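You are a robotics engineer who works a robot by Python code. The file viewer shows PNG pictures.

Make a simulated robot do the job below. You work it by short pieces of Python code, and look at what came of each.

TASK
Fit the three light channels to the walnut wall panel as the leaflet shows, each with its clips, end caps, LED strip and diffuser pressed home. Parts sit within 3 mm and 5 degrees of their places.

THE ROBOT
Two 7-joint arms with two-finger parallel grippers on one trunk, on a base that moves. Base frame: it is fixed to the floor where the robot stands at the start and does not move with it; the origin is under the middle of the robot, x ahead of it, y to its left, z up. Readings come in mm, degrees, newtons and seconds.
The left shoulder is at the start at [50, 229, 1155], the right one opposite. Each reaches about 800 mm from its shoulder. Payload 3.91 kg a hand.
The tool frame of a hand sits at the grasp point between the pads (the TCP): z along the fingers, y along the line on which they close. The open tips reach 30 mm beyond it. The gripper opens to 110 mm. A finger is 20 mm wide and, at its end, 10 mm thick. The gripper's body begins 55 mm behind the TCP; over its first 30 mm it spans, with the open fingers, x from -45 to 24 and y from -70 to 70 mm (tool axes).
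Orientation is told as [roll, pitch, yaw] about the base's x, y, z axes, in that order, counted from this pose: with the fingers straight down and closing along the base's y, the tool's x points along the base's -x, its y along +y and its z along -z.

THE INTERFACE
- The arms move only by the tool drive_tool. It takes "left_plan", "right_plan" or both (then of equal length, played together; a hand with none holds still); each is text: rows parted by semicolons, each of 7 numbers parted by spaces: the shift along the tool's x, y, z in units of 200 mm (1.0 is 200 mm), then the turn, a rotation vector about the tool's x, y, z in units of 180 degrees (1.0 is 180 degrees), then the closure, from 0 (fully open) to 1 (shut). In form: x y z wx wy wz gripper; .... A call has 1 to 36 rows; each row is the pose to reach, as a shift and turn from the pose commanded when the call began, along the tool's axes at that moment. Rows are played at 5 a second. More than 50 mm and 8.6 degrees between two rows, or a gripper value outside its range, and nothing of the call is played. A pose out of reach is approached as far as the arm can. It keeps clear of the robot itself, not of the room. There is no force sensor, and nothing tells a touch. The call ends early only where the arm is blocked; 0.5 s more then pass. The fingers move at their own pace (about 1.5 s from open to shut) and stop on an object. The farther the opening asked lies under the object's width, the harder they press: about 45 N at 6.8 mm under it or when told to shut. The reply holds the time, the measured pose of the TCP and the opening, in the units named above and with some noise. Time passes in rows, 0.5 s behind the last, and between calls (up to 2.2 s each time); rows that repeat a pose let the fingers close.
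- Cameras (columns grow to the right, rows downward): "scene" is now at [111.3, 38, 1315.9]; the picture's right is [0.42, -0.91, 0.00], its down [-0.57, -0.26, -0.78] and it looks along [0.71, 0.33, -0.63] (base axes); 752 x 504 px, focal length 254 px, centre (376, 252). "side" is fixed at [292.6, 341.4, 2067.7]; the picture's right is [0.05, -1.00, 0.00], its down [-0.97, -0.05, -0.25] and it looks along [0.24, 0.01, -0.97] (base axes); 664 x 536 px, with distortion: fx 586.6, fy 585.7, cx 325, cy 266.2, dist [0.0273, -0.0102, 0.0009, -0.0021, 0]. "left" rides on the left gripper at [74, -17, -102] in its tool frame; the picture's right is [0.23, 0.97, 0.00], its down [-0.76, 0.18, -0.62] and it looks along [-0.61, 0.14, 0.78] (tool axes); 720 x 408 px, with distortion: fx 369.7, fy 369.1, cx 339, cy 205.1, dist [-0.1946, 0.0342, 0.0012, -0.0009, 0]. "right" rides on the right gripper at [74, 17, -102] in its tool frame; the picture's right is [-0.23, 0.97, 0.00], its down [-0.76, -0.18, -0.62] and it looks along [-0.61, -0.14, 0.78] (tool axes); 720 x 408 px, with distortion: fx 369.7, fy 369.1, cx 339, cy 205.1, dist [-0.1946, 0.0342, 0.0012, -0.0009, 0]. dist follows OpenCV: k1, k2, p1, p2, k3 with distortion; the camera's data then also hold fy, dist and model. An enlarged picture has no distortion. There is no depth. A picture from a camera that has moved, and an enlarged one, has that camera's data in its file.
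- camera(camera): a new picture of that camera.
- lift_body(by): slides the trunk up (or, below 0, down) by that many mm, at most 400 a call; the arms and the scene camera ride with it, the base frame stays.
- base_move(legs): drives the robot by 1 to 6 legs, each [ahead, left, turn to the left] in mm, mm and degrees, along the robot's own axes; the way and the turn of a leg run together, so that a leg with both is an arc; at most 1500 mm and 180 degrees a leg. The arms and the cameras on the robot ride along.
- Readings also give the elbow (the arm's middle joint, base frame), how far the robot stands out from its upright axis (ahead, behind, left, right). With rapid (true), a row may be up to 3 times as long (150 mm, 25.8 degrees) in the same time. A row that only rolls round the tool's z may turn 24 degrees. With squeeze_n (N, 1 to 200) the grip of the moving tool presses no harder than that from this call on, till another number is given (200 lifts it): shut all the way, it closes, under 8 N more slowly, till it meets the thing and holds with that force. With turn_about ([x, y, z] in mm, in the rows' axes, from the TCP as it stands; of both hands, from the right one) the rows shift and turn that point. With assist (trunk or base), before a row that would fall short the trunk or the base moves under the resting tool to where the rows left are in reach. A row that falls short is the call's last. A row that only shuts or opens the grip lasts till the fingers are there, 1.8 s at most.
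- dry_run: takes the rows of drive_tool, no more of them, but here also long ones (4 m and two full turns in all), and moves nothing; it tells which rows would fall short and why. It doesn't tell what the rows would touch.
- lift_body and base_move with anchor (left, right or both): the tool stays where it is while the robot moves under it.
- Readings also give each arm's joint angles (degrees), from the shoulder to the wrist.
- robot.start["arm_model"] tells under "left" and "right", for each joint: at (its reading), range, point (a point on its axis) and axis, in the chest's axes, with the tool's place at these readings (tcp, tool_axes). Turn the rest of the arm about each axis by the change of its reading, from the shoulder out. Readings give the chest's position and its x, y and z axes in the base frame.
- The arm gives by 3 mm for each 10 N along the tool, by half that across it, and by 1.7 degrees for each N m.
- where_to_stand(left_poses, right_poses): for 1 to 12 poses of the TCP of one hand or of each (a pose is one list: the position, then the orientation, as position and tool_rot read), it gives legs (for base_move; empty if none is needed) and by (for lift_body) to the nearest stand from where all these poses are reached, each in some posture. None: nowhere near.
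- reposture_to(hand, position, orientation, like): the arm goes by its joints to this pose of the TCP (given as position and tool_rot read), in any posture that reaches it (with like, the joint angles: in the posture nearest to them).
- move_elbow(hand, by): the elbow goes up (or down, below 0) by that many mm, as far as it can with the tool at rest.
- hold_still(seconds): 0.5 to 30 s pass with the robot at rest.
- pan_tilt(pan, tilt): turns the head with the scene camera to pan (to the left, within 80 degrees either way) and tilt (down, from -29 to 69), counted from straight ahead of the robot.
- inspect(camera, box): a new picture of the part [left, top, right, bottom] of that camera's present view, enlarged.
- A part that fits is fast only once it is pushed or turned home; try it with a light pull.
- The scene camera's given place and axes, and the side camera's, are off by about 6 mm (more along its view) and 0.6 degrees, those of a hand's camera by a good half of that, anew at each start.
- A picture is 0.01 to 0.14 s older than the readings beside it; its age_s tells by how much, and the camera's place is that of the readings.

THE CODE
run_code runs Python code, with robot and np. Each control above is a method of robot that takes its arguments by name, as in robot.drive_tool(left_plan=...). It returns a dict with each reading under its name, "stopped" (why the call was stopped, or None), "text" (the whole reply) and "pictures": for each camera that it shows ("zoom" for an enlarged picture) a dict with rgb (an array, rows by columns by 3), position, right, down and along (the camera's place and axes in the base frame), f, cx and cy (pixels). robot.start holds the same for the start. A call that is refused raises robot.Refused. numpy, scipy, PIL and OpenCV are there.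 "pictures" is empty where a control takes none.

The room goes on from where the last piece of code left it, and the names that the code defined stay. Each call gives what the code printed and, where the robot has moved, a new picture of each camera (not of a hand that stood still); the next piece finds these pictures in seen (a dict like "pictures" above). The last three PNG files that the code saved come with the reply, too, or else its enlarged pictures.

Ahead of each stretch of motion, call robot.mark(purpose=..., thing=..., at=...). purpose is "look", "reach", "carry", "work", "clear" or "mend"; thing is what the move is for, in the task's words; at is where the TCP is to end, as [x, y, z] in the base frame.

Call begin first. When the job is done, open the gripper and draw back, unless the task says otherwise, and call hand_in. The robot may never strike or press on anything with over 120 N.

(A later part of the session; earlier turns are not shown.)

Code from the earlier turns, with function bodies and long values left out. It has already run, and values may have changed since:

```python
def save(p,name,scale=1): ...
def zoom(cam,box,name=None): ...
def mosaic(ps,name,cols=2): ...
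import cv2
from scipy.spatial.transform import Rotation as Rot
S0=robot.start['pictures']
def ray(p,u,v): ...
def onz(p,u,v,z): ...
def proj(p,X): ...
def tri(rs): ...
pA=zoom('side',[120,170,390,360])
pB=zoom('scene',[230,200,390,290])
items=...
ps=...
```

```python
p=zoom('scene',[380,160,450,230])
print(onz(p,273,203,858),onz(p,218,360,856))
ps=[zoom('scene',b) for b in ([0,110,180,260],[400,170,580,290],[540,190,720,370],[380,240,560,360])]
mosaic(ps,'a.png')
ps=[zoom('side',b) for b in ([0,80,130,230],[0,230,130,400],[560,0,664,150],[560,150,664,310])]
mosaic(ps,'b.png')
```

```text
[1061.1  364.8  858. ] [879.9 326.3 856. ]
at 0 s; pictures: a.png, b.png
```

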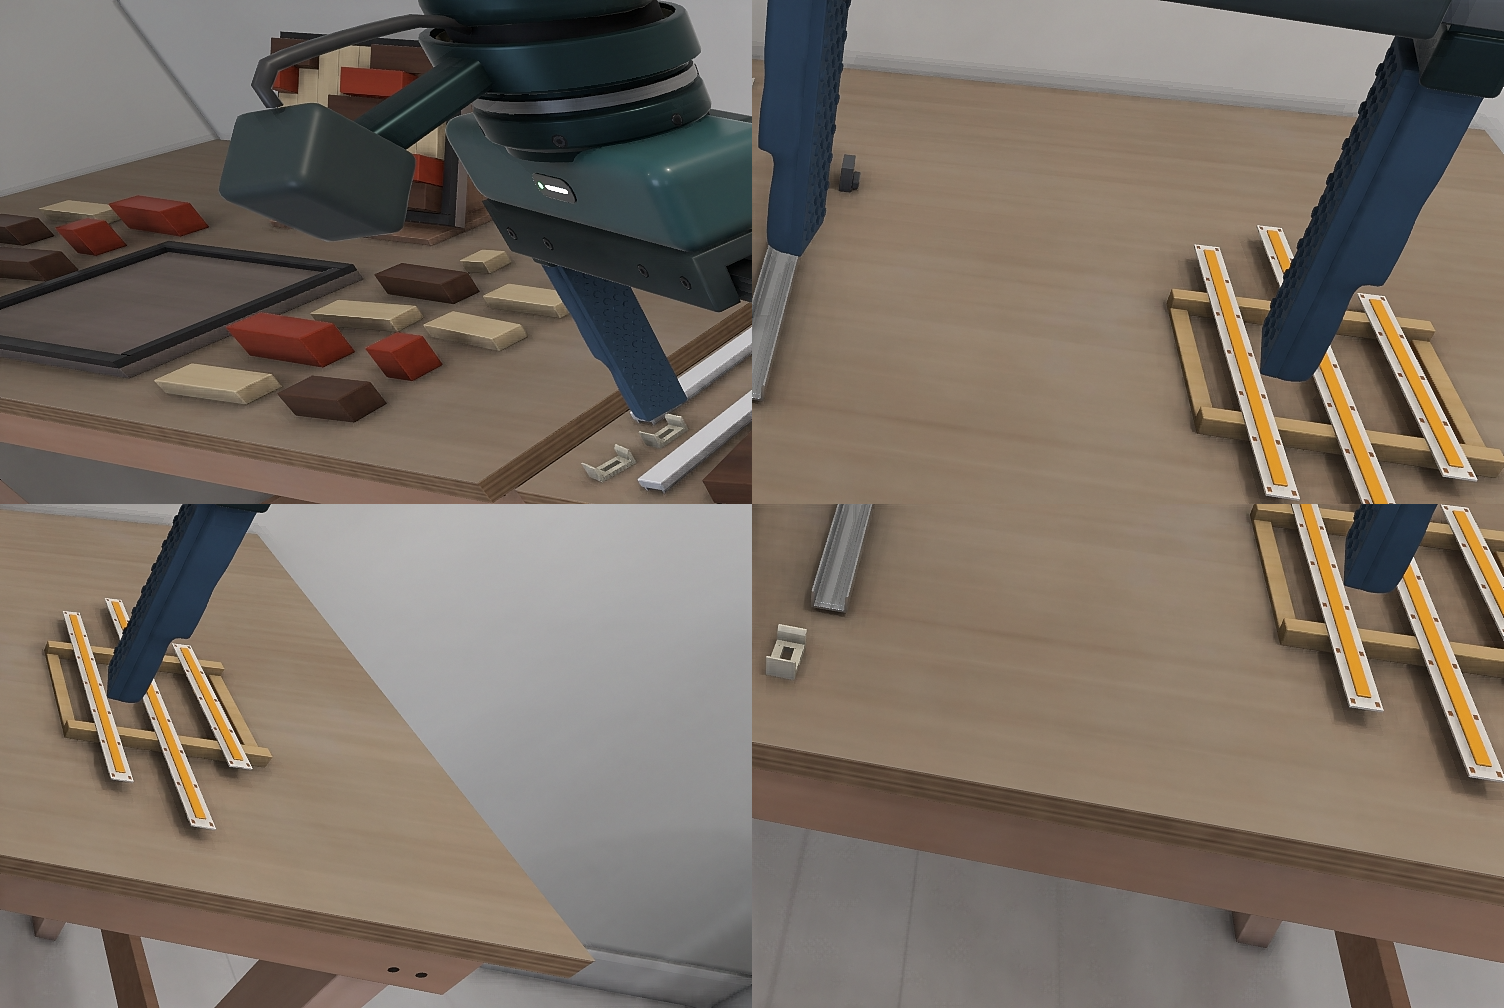

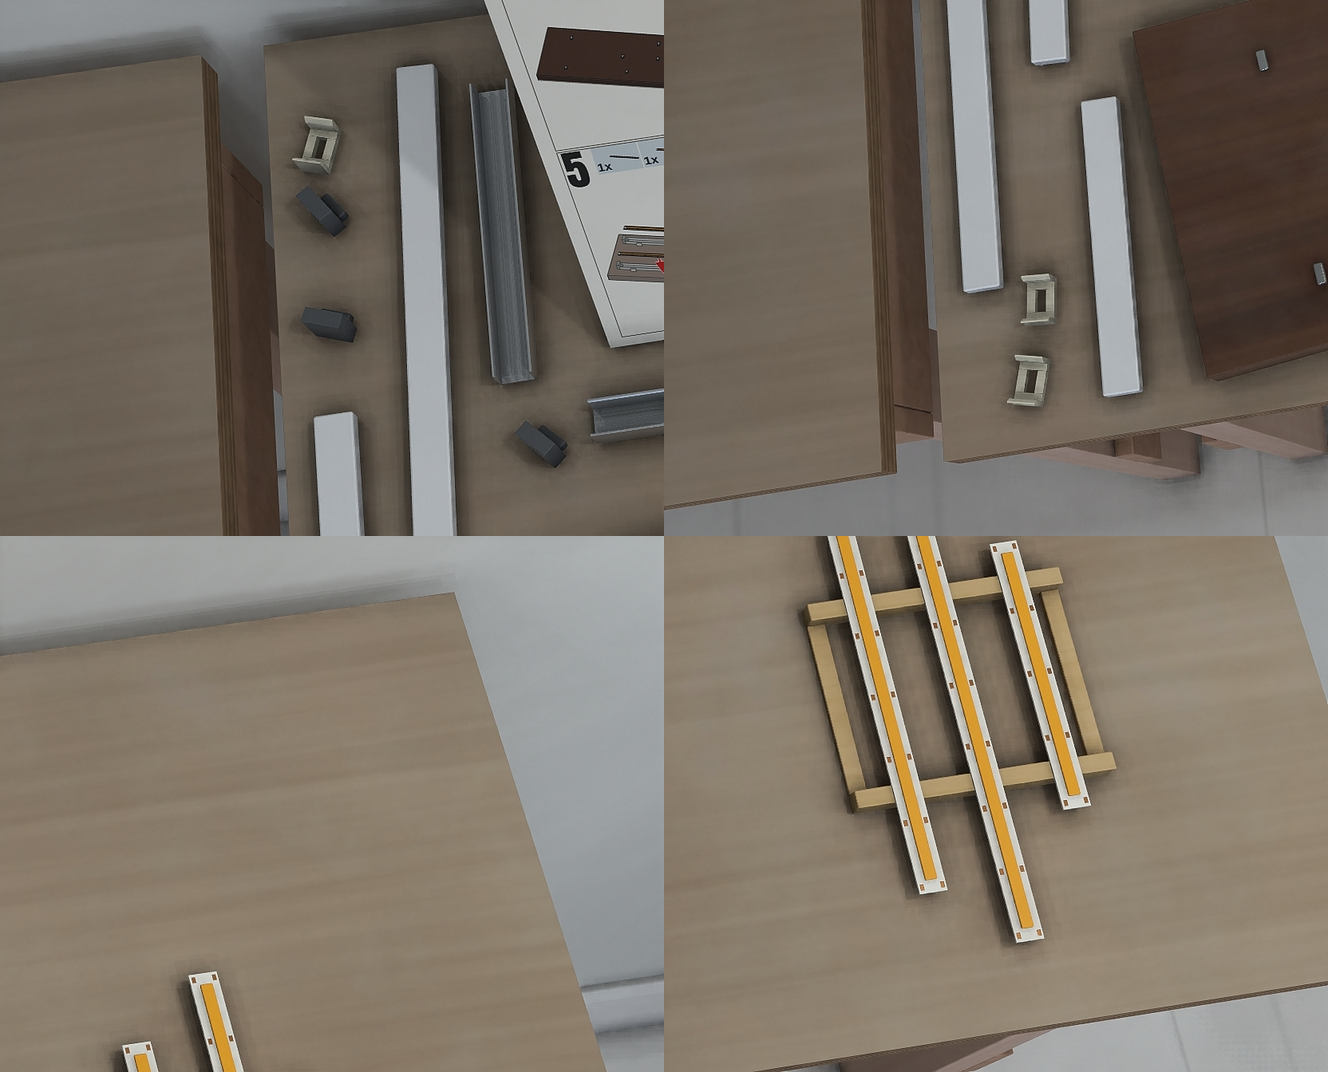

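```python
ps=[zoom('side',b) for b in ([340,380,600,536],[420,330,640,480])]
mosaic(ps,'a.png')
for L,Rr in [([[906,945,890,0,0,12]],None),([[906,945,890,0,0,12],[395,809,890,0,0,12]],[[902,225,890,0,0,12],[552,212,890,0,0,12]]),(None,[[788,-139,900,0,0,12],[660,545,920,0,0,109]])]:
    try:
        kw={}
        if L: kw['left_poses']=L
        if Rr: kw['right_poses']=Rr
        r=robot.where_to_stand(**kw);print(r['text'])
    except Exception as e: print(e)
```

```text
legs: None
by: None
legs: None
by: None
legs: [[300.0, 375.0, 0.0], [0.0, 0.0, 15.0]]
by: -100.0
at 0 s; pictures: scene, side, a.png
```

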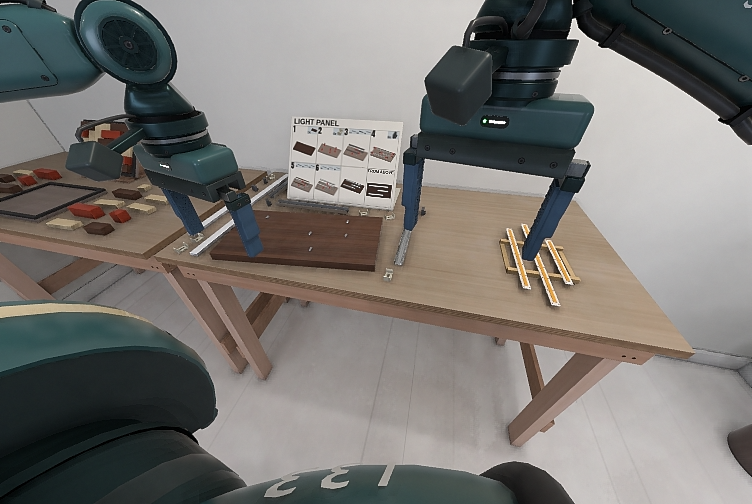

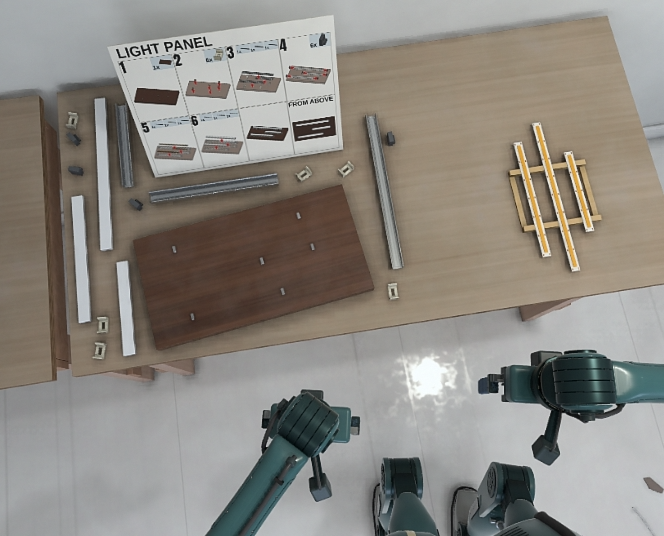

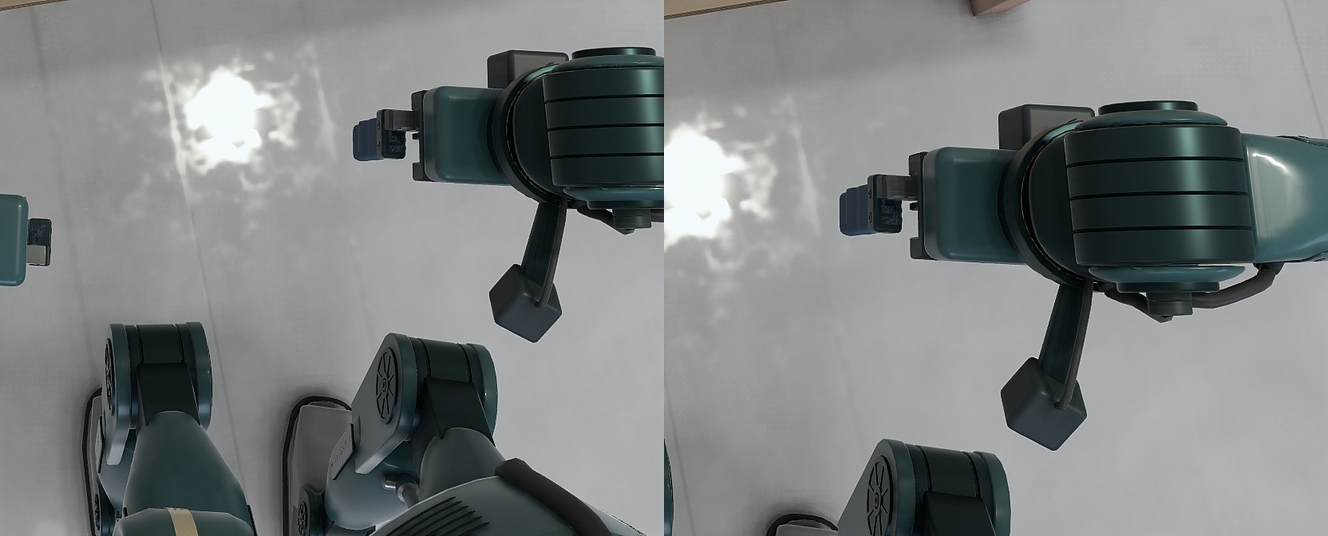

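```python
AM=robot.start['arm_model']
R0=np.diag([-1.,1,-1])
def Rrpy(r,p,y): return Rot.from_euler('xyz',[r,p,y],degrees=True).as_matrix()@R0
def rpy(R): return Rot.from_matrix(R@R0.T).as_euler('xyz',degrees=True)
def fk(h,q,full=False):
    m=AM[h];R=np.eye(3);t=np.zeros(3);pts=[];axs=[]
    for i in range(7):
        a=np.array(m['axis'][i]);a=a/np.linalg.norm(a);p=np.array(m['point'][i])
        pts.append(R@p+t);axs.append(R@a)
        Ri=Rot.from_rotvec(a*np.radians(q[i]-m['at'][i])).as_matrix()
        t=t+R@(p-Ri@p);R=R@Ri
    T=R@np.array(m['tcp'])+t;Rt=R@np.array(m['tool_axes']).T
    return (T,Rt,pts,axs) if full else (T,Rt)
def ws(L=None,Rr=None):
    kw={}
    if L: kw['left_poses']=L
    if Rr: kw['right_poses']=Rr
    r=robot.where_to_stand(**kw)
    if r.get('legs'):
        l=r['legs'][0]; print(r['legs'],r['by'],'u,v=',l[0]*.978+l[1]*.208-512,-l[0]*.208+l[1]*.978)
    else: print(r['text'].replace('\n',' '))
for pit in (0,-15,-30,-45):
    ws([[906,945,890,0,pit,12]])
for P in ([860,934],[786,918],[714,779],[850,822],[616,672]):
    ws([P+[890,0,0,12]])
for P in ([902,225],[1000,225],[1050,225],[1100,225]):
    ws(None,[P+[890,0,0,12]])
```

```text
legs: None by: None
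[[225.0, 525.0, 0.0], [0.0, 0.0, -15.0]] -100.0 u,v= -182.75 466.65000000000003
[[225.0, 525.0, 0.0], [0.0, 0.0, -15.0]] -100.0 u,v= -182.75 466.65000000000003
[[225.0, 525.0, 0.0], [0.0, 0.0, -15.0]] -100.0 u,v= -182.75 466.65000000000003
[[225.0, 525.0, 0.0], [0.0, 0.0, -15.0]] -100.0 u,v= -182.75 466.65000000000003
[[225.0, 525.0, 0.0], [0.0, 0.0, -15.0]] -100.0 u,v= -182.75 466.65000000000003
[[300.0, 225.0, 0.0]] -100.0 u,v= -171.8 157.64999999999998
[[225.0, 525.0, 0.0], [0.0, 0.0, -15.0]] -100.0 u,v= -182.75 466.65000000000003
[[225.0, 150.0, 0.0]] 0.0 u,v= -260.75 99.89999999999999
[[300.0, 225.0, 0.0], [0.0, 0.0, 30.0]] -100.0 u,v= -171.8 157.64999999999998
[[300.0, 75.0, 0.0], [0.0, 0.0, 90.0]] -100.0 u,v= -203.0 10.949999999999996
[[300.0, 75.0, 0.0], [0.0, 0.0, 90.0]] -100.0 u,v= -203.0 10.949999999999996
[[300.0, 75.0, 0.0], [0.0, 0.0, 90.0]] -100.0 u,v= -203.0 10.949999999999996
at 0 s; pictures: scene, side
```

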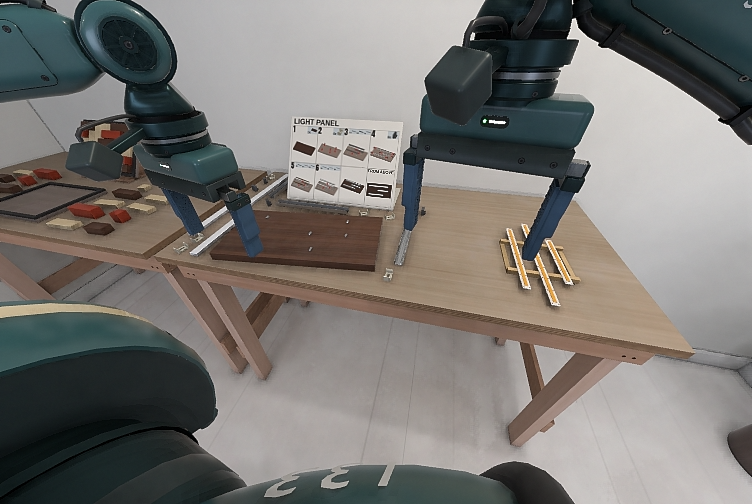

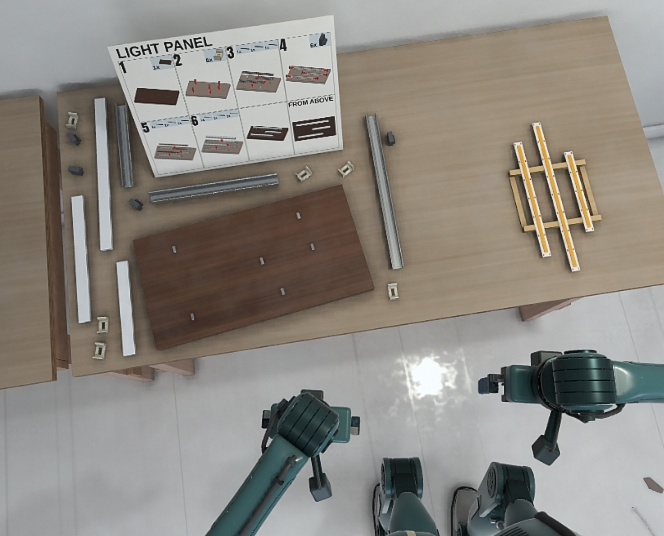

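```python
np.set_printoptions(precision=2,suppress=True)
rs=[robot.camera(camera='left') for i in range(12)]
print(rs[0].keys());print(rs[0]['text'])
for k in ['left_position','left_tool_rot','left_finger_gap','robot x, y, heading','left_joint angles']:
    if k in rs[0]:
        a=np.array([r[k] for r in rs]);print(k,a.mean(0),a.std(0))
a=np.array([r['pictures']['left']['position'] for r in rs]);print(a.mean(0),a.std(0))
def uv(P): return np.array([P[0]*.978+P[1]*.208-512,-P[0]*.208+P[1]*.978])
p=zoom('scene',[150,240,330,390],'a.png')
for q in [(270,372),(263,380),(252,374),(243,374),(518,446),(509,438)]:
    X=onz(S0['scene'],*q,0);print(q,X,uv(X))
```

```text
dict_keys(['stopped', 'text', 'taken', 'pictures'])
taken
[ 210.   348.7 1228.8] [0. 0. 0.]
(270, 372) [462.05 809.35   0.  ] [108.23 695.44]
(263, 380) [415.56 812.32   0.  ] [ 63.38 708.01]
(252, 374) [414.81 886.38   0.  ] [ 78.05 780.6 ]
(243, 374) [395.19 928.62  -0.  ] [ 67.65 825.99]
(518, 446) [ 661.54 -370.06    0.  ] [  58.01 -499.52]
(509, 438) [ 676.07 -334.02    0.  ] [  79.72 -467.29]
at 0 s; pictures: a.png
```

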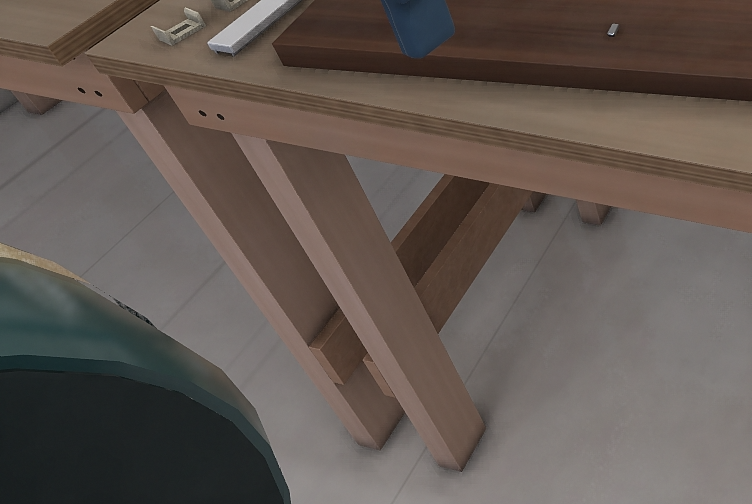

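```python
from scipy.optimize import least_squares
LIM={h:np.array(AM[h]['range']) for h in AM}
def Rz(a): return Rot.from_euler('z',a,degrees=True).as_matrix()
def ik(h,T,R,q0,wq=0.02,iters=80,qpref=None):
    q=np.array(q0,float);lo,hi=LIM[h][:,0],LIM[h][:,1];mid=(lo+hi)/2;half=(hi-lo)/2
    for it in range(iters):
        t,Rt,pts,axs=fk(h,q,True)
        e=np.r_[(T-t)/300,Rot.from_matrix(R@Rt.T).as_rotvec()]
        J=np.array([np.r_[np.cross(a,t-p)/300,a] for p,a in zip(pts,axs)]).T
        Jp=J.T@np.linalg.inv(J@J.T+1e-3*np.eye(6))
        g=-((q-mid)/half)**5*0.3
        N=np.eye(7)-np.linalg.pinv(J)@J
        dq=Jp@e+(N@g if it<iters-15 else 0)
        n=np.abs(dq).max()
        if n>0.25:dq*=0.25/n
        q=np.clip(q+np.degrees(dq),lo,hi)
    t,Rt,pts,axs=fk(h,q,True)
    err=np.linalg.norm(T-t)+200*np.linalg.norm(Rot.from_matrix(R@Rt.T).as_rotvec())
    return q,err,np.minimum(q-lo,hi-q).min(),pts[3]
def xy(u,v): return np.array([(512+u)*.978-v*.208,(512+u)*.208+v*.978])
def evalst(u,v,hd,z,poses):
    c=np.r_[xy(u,v),z];Rb=Rz(hd);out=[]
    for n,h,P,o in poses:
        q0=[30,60,-20,90,120,-80,0] if h=='left' else [30,60,-20,90,-60,80,-90]
        q,err,m,el=ik(h,Rb.T@(np.array(P)-c),Rb.T@Rrpy(*o),q0,iters=50)
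        out.append((n,round(err),round(m),np.round(q).astype(int).tolist()))
    return out
poses=[('A','left',[906,945,890],[0,0,-104]),('B','left',[448,811,890],[0,0,-85]),('C','left',[395,809,890],[0,0,-92]),
('L1','left',[616,673,912],[0,0,-71]),('M1','left',[478,626,912],[0,0,-71]),('S1','left',[600,488,912],[0,0,-71]),
('D','right',[807,418,890],[0,0,-140]),('E','right',[824,323,890],[0,0,-140]),('F','right',[552,212,890],[0,0,-82]),
('L2','right',[703,418,912],[0,0,-71]),('S2','right',[635,383,912],[0,0,-71]),('M2','right',[537,440,912],[0,0,-71])]
for st in [(-150,430,-10,1200),(-250,400,12,1155),(-200,400,0,1200)]:
    print(st)
    for o in evalst(*st,poses): print('  ',o)
```

```text
(-150, 430, -10, 1200)
   ('A', 0, 8, [73, 36, -58, 10, 66, -81, -122])
   ('B', 111, 0, [4, 116, -68, 144, 38, -41, -5])
   ('C', 177, 0, [4, 121, -84, 144, 14, -39, 0])
   ('L1', 0, 12, [59, 65, -78, 132, 70, -87, 5])
   ('M1', 88, 0, [60, 54, -95, 144, 56, -93, 39])
   ('S1', 0, 26, [79, 26, -99, 118, 75, -83, 33])
   ('D', 0, 22, [79, -1, -95, 51, -96, 79, 3])
   ('E', 0, 32, [79, 9, -93, 52, -96, 79, -7])
   ('F', 0, 17, [61, 62, -83, 127, -112, 83, -42])
   ('L2', 0, 36, [84, 13, -100, 88, -96, 79, -43])
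   ('S2', 0, 36, [83, 24, -101, 107, -100, 79, -34])
   ('M2', 0, 22, [84, 15, -105, 122, -104, 79, -11])
(-250, 400, 12, 1155)
   ('A', 176, 4, [83, 11, -68, 6, 66, -80, -118])
   ('B', 0, 18, [55, 73, -66, 126, 76, -87, -46])
   ('C', 0, 8, [34, 81, -49, 136, 74, -85, -52])
   ('L1', 0, 30, [85, 33, -92, 94, 85, -85, -22])
   ('M1', 0, 18, [86, 39, -97, 126, 82, -84, 4])
   ('S1', 0, 29, [87, 6, -95, 87, 87, -84, -2])
   ('D', 0, 32, [83, 17, -92, 48, -93, 83, 4])
   ('E', 0, 32, [83, 28, -90, 51, -93, 83, -4])
   ('F', 0, 14, [48, 77, -61, 130, -104, 86, -35])
   ('L2', 0, 33, [88, 31, -97, 86, -91, 82, -42])
   ('S2', 0, 32, [87, 41, -96, 106, -94, 83, -32])
   ('M2', 0, 25, [89, 32, -100, 119, -95, 81, -9])
(-200, 400, 0, 1200)
   ('A', 95, 14, [76, 29, -64, 16, 64, -82, -118])
   ('B', 0, 4, [0, 104, -39, 140, 67, -54, -33])
   ('C', 34, 0, [2, 112, -54, 144, 55, -45, -32])
   ('L1', 0, 28, [70, 55, -85, 116, 75, -85, -10])
   ('M1', 0, 2, [66, 54, -92, 142, 65, -88, 18])
   ('S1', 0, 32, [80, 22, -97, 107, 78, -83, 15])
   ('D', 0, 25, [78, 2, -93, 44, -96, 80, 2])
   ('E', 0, 36, [78, 14, -91, 48, -96, 79, -5])
   ('F', 0, 16, [58, 65, -80, 128, -112, 83, -35])
   ('L2', 0, 36, [83, 17, -98, 84, -96, 79, -42])
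   ('S2', 0, 36, [83, 28, -99, 104, -100, 79, -31])
   ('M2', 0, 27, [84, 18, -104, 117, -102, 79, -9])
at 0 s; pictures: none, as the robot has not moved
```

```python
PICS={}
def Z(cam,box,key=None,name=None):
    p=robot.inspect(camera=cam,box=[float(b) for b in box])['pictures']['zoom'];p=dict(p);p['cam']=cam;p['t']=ST.get('time_s')
    if key: PICS[key]=p
    if name: save(p,name)
    return p
ST=dict(robot.start)
def upd(r):
    for k,v in r.items():
        if k not in('pictures','text'): ST[k]=v
    return r
def show(r):
    print('t',r.get('time_s'),'stopped',r.get('stopped'))
    for h in('left','right'):
        if h+'_position' in r: print(h,r[h+'_position'],r[h+'_tool_rot'],'gap',r[h+'_finger_gap'],'q',r[h+'_joint angles'],'el',r[h+'_elbow'])
    print('base',r.get('robot x, y, heading'),'chest',r.get('chest position'))
# keep start views for calibration
Z('scene',[230,200,390,290],'sc0_panel');Z('side',[120,170,390,360],'side_panel')
Z('right',[560,90,700,220],'r0_studs');Z('left',[320,210,420,270],'l0_stud')
def arc(dx,dy,th):
    t=np.radians(th)
    if abs(t)<1e-6: return [dx,dy,0]
    V=np.array([[np.sin(t)/t,-(1-np.cos(t))/t],[(1-np.cos(t))/t,np.sin(t)/t]])
    a=np.linalg.solve(V,[dx,dy]);return [float(a[0]),float(a[1]),float(th)]
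tgt=xy(-255,400);print(tgt,arc(tgt[0],tgt[1],12))
robot.mark(purpose='reach',thing='clips beside the wall panel',at=[395,809,960])
r=upd(robot.base_move(legs=[arc(tgt[0],tgt[1],12)]));show(r)
r=upd(robot.pan_tilt(pan=0,tilt=48));show(r)
```

```text
[168.15 444.66] [214.0951752007737, 425.4212029522226, 12.0]
t 4.5 stopped None
left [362.3, 866.1, 1127.7] [0.0, -0.1, 12.8] gap 109.8 q [21.1, 114.1, 1.3, 125.5, 122.1, -95.0, 32.7] el [75.1, 950.5, 1282.8]
right [495.5, 573.0, 1187.2] [0.0, -0.1, 12.7] gap 110.2 q [105.8, 1.8, -65.6, 88.3, -73.4, 114.4, -86.4] el [553.8, 307.4, 1249.8]
base [164.8, 449.2, 12.8] chest [166.4, 446.6, 1154.6]
t 5.8 stopped None
left [362.3, 866.0, 1127.8] [0.0, -0.1, 12.8] gap 109.8 q [21.1, 114.1, 1.3, 125.5, 122.1, -95.0, 32.7] el [75.1, 950.5, 1282.8]
right [495.6, 572.9, 1187.2] [0.0, -0.1, 12.6] gap 110.2 q [105.8, 1.8, -65.6, 88.3, -73.4, 114.4, -86.4] el [553.8, 307.4, 1249.8]
base [164.8, 449.3, 12.8] chest [166.4, 446.5, 1154.6]
at 6 s; pictures: scene, right, left, side, 084_zoom.png, 085_zoom.png, 086_zoom.png
```

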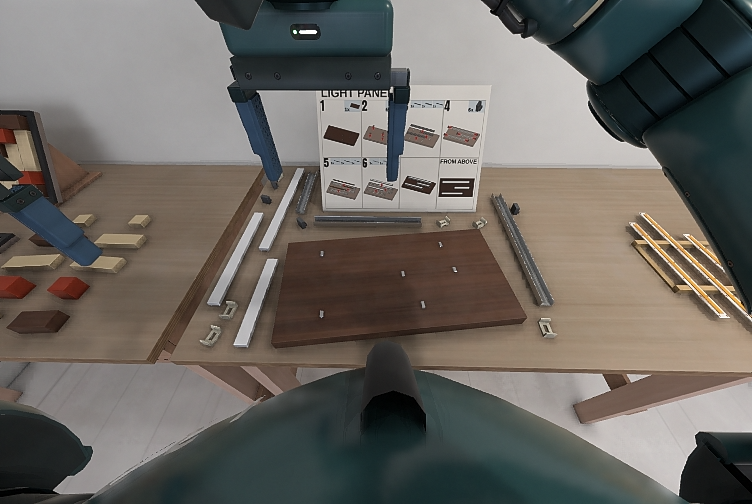

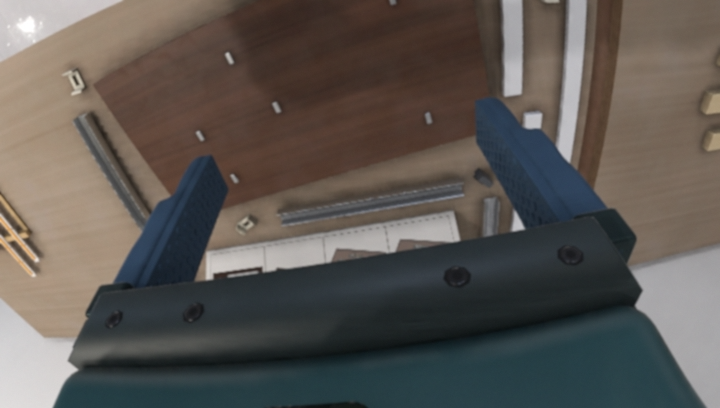

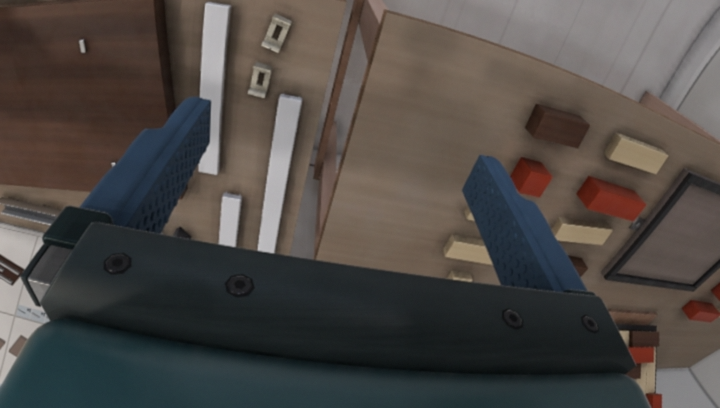

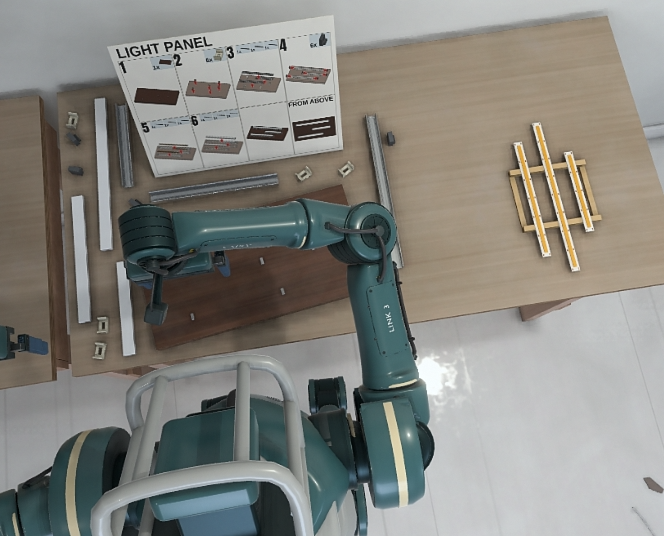

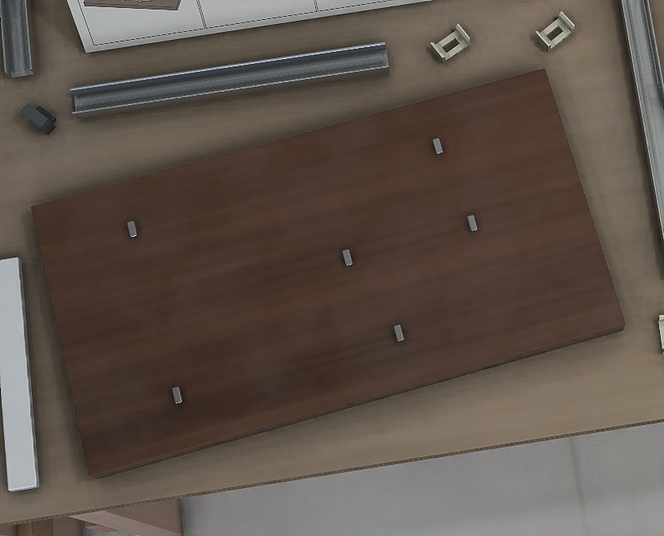

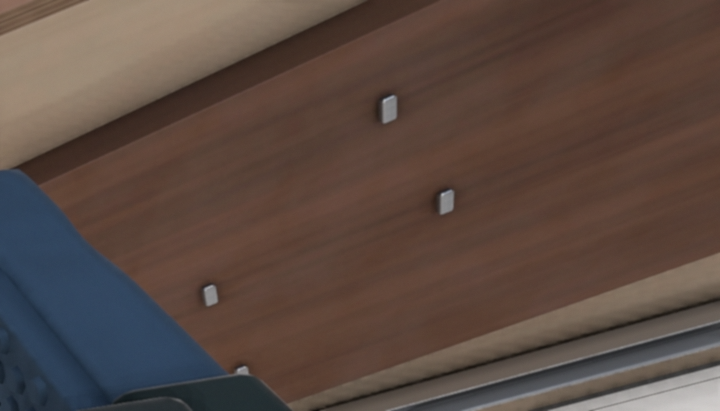

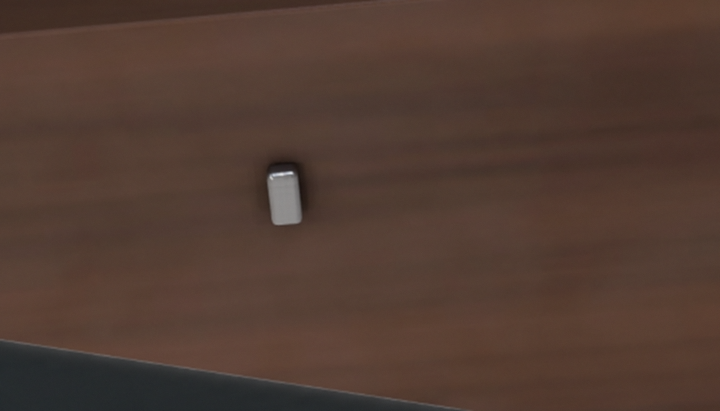

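```python
def cur(cam):
    p=dict(robot.camera(camera=cam)['pictures'][cam]);p['cam']=cam;p['t']=ST.get('time_s');return p
def look(cam,P,half,key=None,base=None):
    p=base or cur(cam);c=proj(p,P)[0];d=(np.array(P)-p['position'])@p['along']
    H,W=p['rgb'].shape[:2];hh=half*p['f']/d;hw=hh*W/H
    hw=min(hw,W/2-1);hh=min(hh,H/2-1)
    cx=np.clip(c[0],hw,W-hw);cy=np.clip(c[1],hh,H-hh)
    return Z(cam,[cx-hw,cy-hh,cx+hw,cy+hh],key)
a=look('left',[395,809,862],30,'l1_C');b=look('left',[448,811,862],30,'l1_B')
c=look('scene',[395,809,862],30,'sc1_C');d=look('scene',[448,811,862],30,'sc1_B')
e=look('side',[395,809,862],30,'side_C');f=look('side',[448,811,862],30,'side_B')
mosaic([a,b,c,d,e,f],'a.png')
for p in (a,c,e): print({k:v for k,v in p.items() if k!='rgb'})
```

```text
{'position': array([ 295.3,  833. , 1228.8]), 'right': array([-0.44,  0.9 ,  0.  ]), 'down': array([0.7 , 0.34, 0.63]), 'along': array([ 0.56,  0.27, -0.78]), 'f': 1831.6, 'cx': 731.4, 'cy': 1122.5, 'age_s': 0.038, 'cam': 'left', 't': 5.8}
{'position': array([ 275.8,  471.9, 1301.8]), 'right': array([ 0.22, -0.98,  0.  ]), 'down': array([-0.72, -0.16, -0.67]), 'along': array([ 0.65,  0.15, -0.74]), 'f': 3815.5, 'cx': 2916.2, 'cy': -1030.5, 'age_s': 0.038, 'cam': 'scene', 't': 5.8}
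{'position': array([ 292.6,  341.4, 2067.7]), 'right': array([ 0.05, -1.  ,  0.  ]), 'down': array([-0.97, -0.05, -0.25]), 'along': array([ 0.24,  0.01, -0.97]), 'f': 9186.2, 'cx': 3862.0, 'cy': -1046.5, 'age_s': 0.029, 'cam': 'side', 't': 5.8}
at 6 s; pictures: a.png
```

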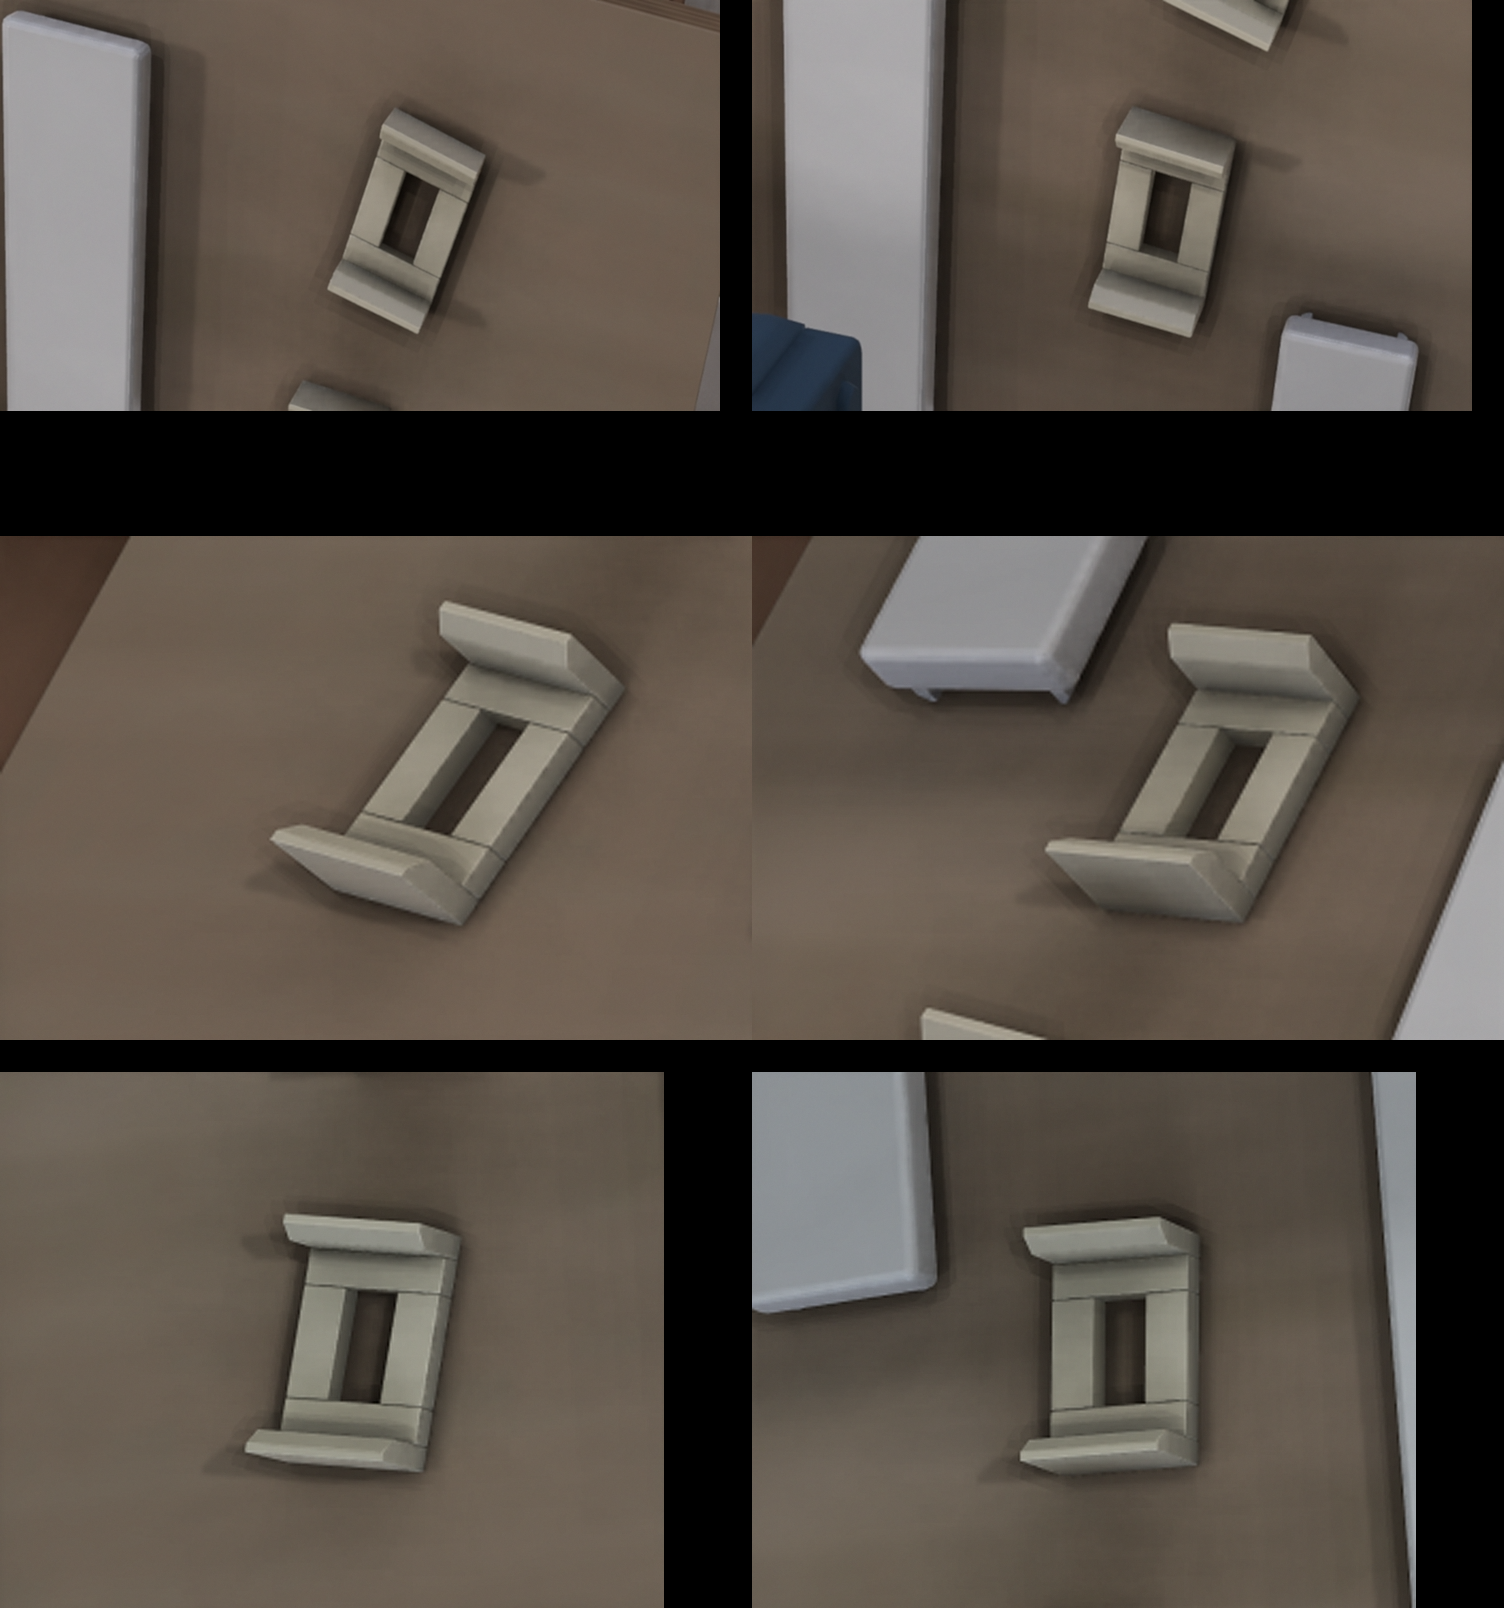

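```python
def pose(h): return np.array(ST[h+'_position'],float),Rrpy(*ST[h+'_tool_rot'])
T,R=pose('left');T2,R2=pose('right')
ps=[look('left',T+R@np.array([0,s*58,18]),22,'l1_f%d'%s) for s in(-1,1)]+[look('right',T2+R2@np.array([0,s*58,18]),22,'r1_f%d'%s) for s in(-1,1)]
ps+=[look('scene',T2+R2@np.array([0,s*58,10]),35,'sc1_f%d'%s) for s in(1,-1)]
mosaic(ps,'a.png')
for h in('left','right'):
    T,R=pose(h);p=cur(h)
    print(h,R.T@(p['position']-T),R.T@p['right'],R.T@p['down'],R.T@p['along'])
for h in('left','right'):
    T,R=np.array(robot.start[h+'_position']),Rrpy(*robot.start[h+'_tool_rot']);p=S0[h]
    print(h,R.T@(p['position']-T),R.T@p['right'],R.T@p['down'],R.T@p['along'])
```

```text
left [  72.47  -17.34 -101.13] [ 0.23  0.97 -0.  ] [-0.76  0.18 -0.62] [-0.61  0.14  0.78]
right [ 76.47  17.44 -99.33] [-0.23  0.97  0.  ] [-0.76 -0.18 -0.62] [-0.61 -0.14  0.78]
left [  72.92  -17.1  -101.33] [0.23 0.97 0.  ] [-0.76  0.18 -0.62] [-0.61  0.14  0.78]
right [ 75.    17.37 -99.27] [-0.23  0.97  0.  ] [-0.76 -0.18 -0.62] [-0.61 -0.14  0.78]
at 6 s; pictures: a.png
```

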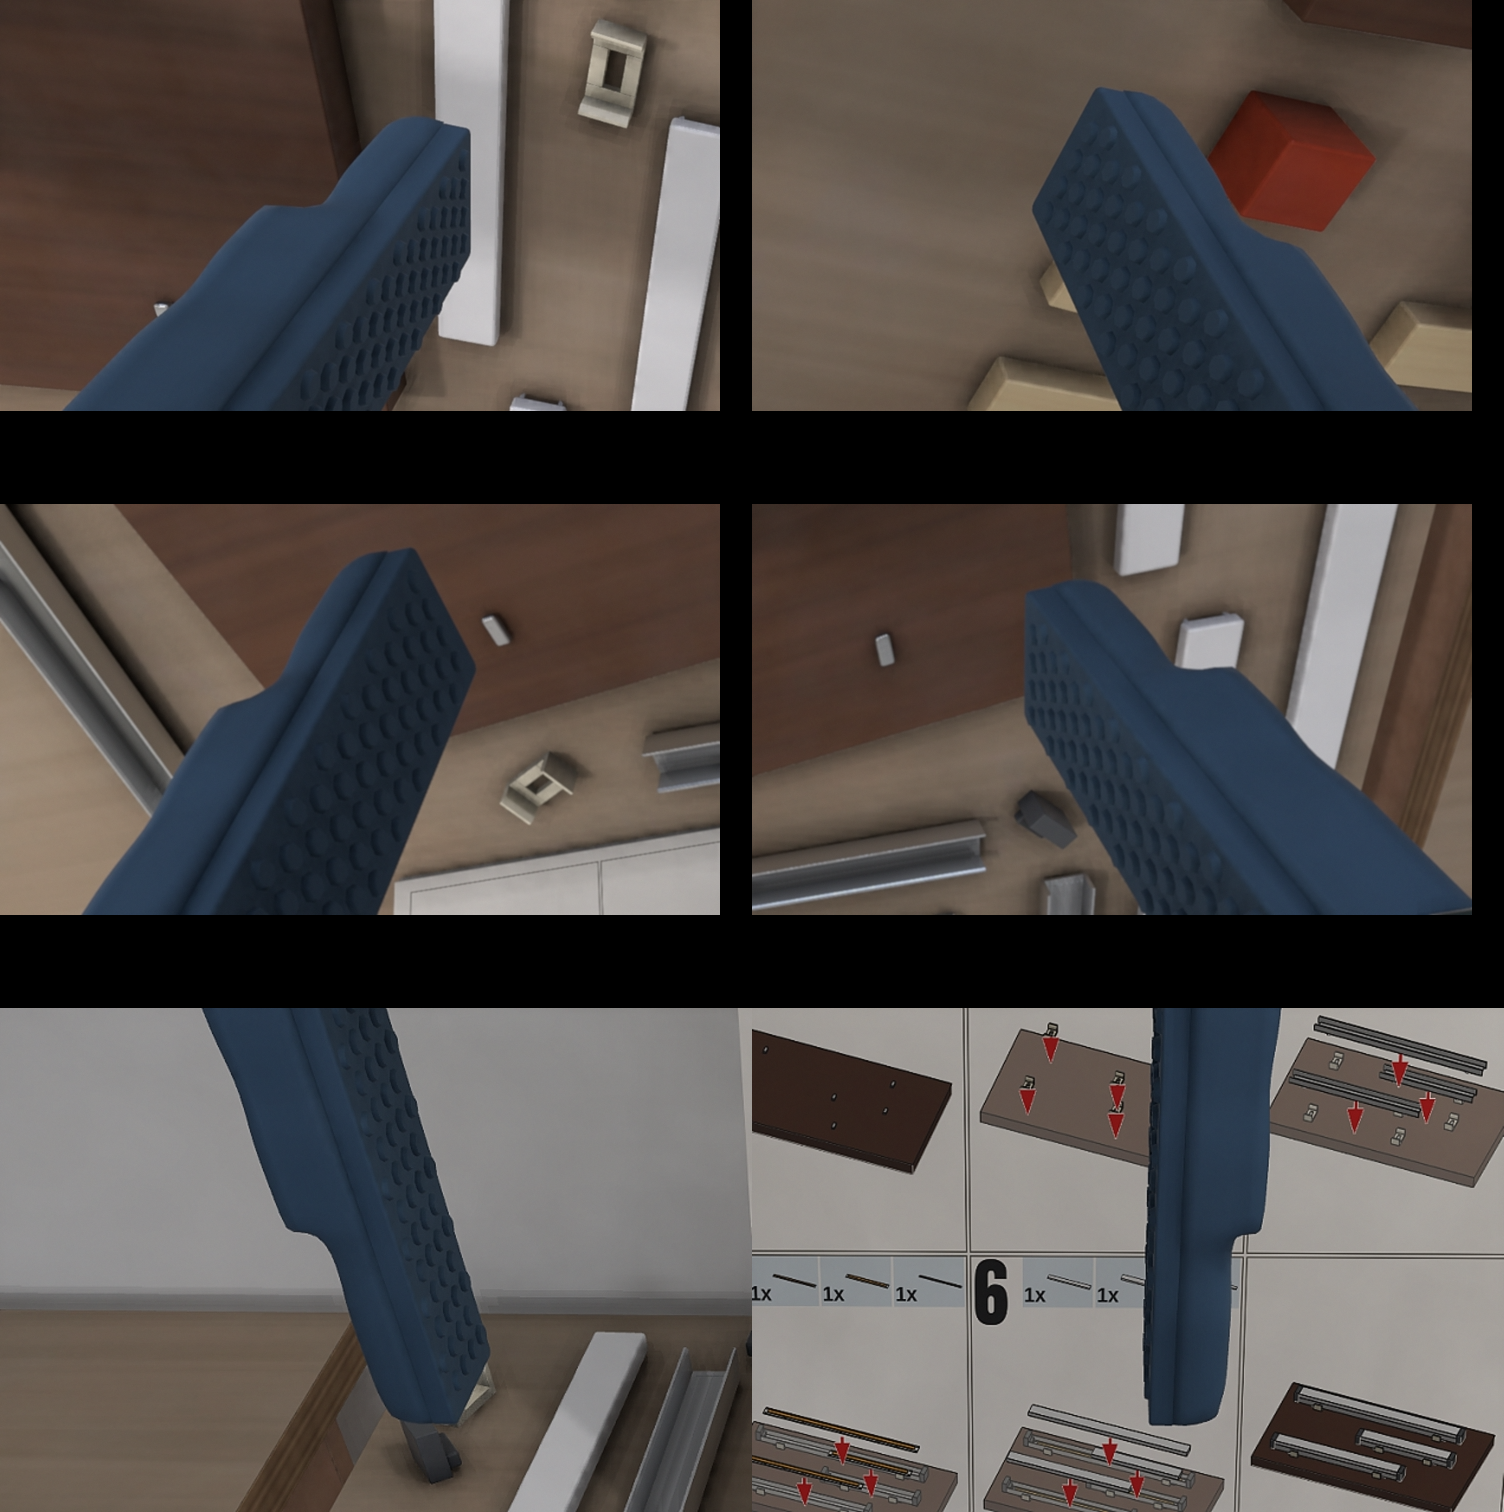

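```python
ps=[look('right',[552,212,862],30,'r1_F'),look('right',[807,418,862],30,'r1_D'),look('scene',[552,212,862],30,'sc1_F'),look('scene',[807,418,862],30,'sc1_D'),look('side',[552,212,862],30,'side_F'),look('side',[807,418,862],30,'side_D')]
mosaic(ps,'a.png')
ps=[look('scene',[824,323,862],30,'sc1_E'),look('side',[824,323,862],30,'side_E'),look('side',[900,943,862],30,'side_A'),look('scene',[620,410,878],130,'sc1_pR'),look('right',[620,410,878],130,'r1_pR'),look('scene',[540,660,878],140,'sc1_pL')]
mosaic(ps,'b.png')
```

```text
at 6 s; pictures: a.png, b.png
```

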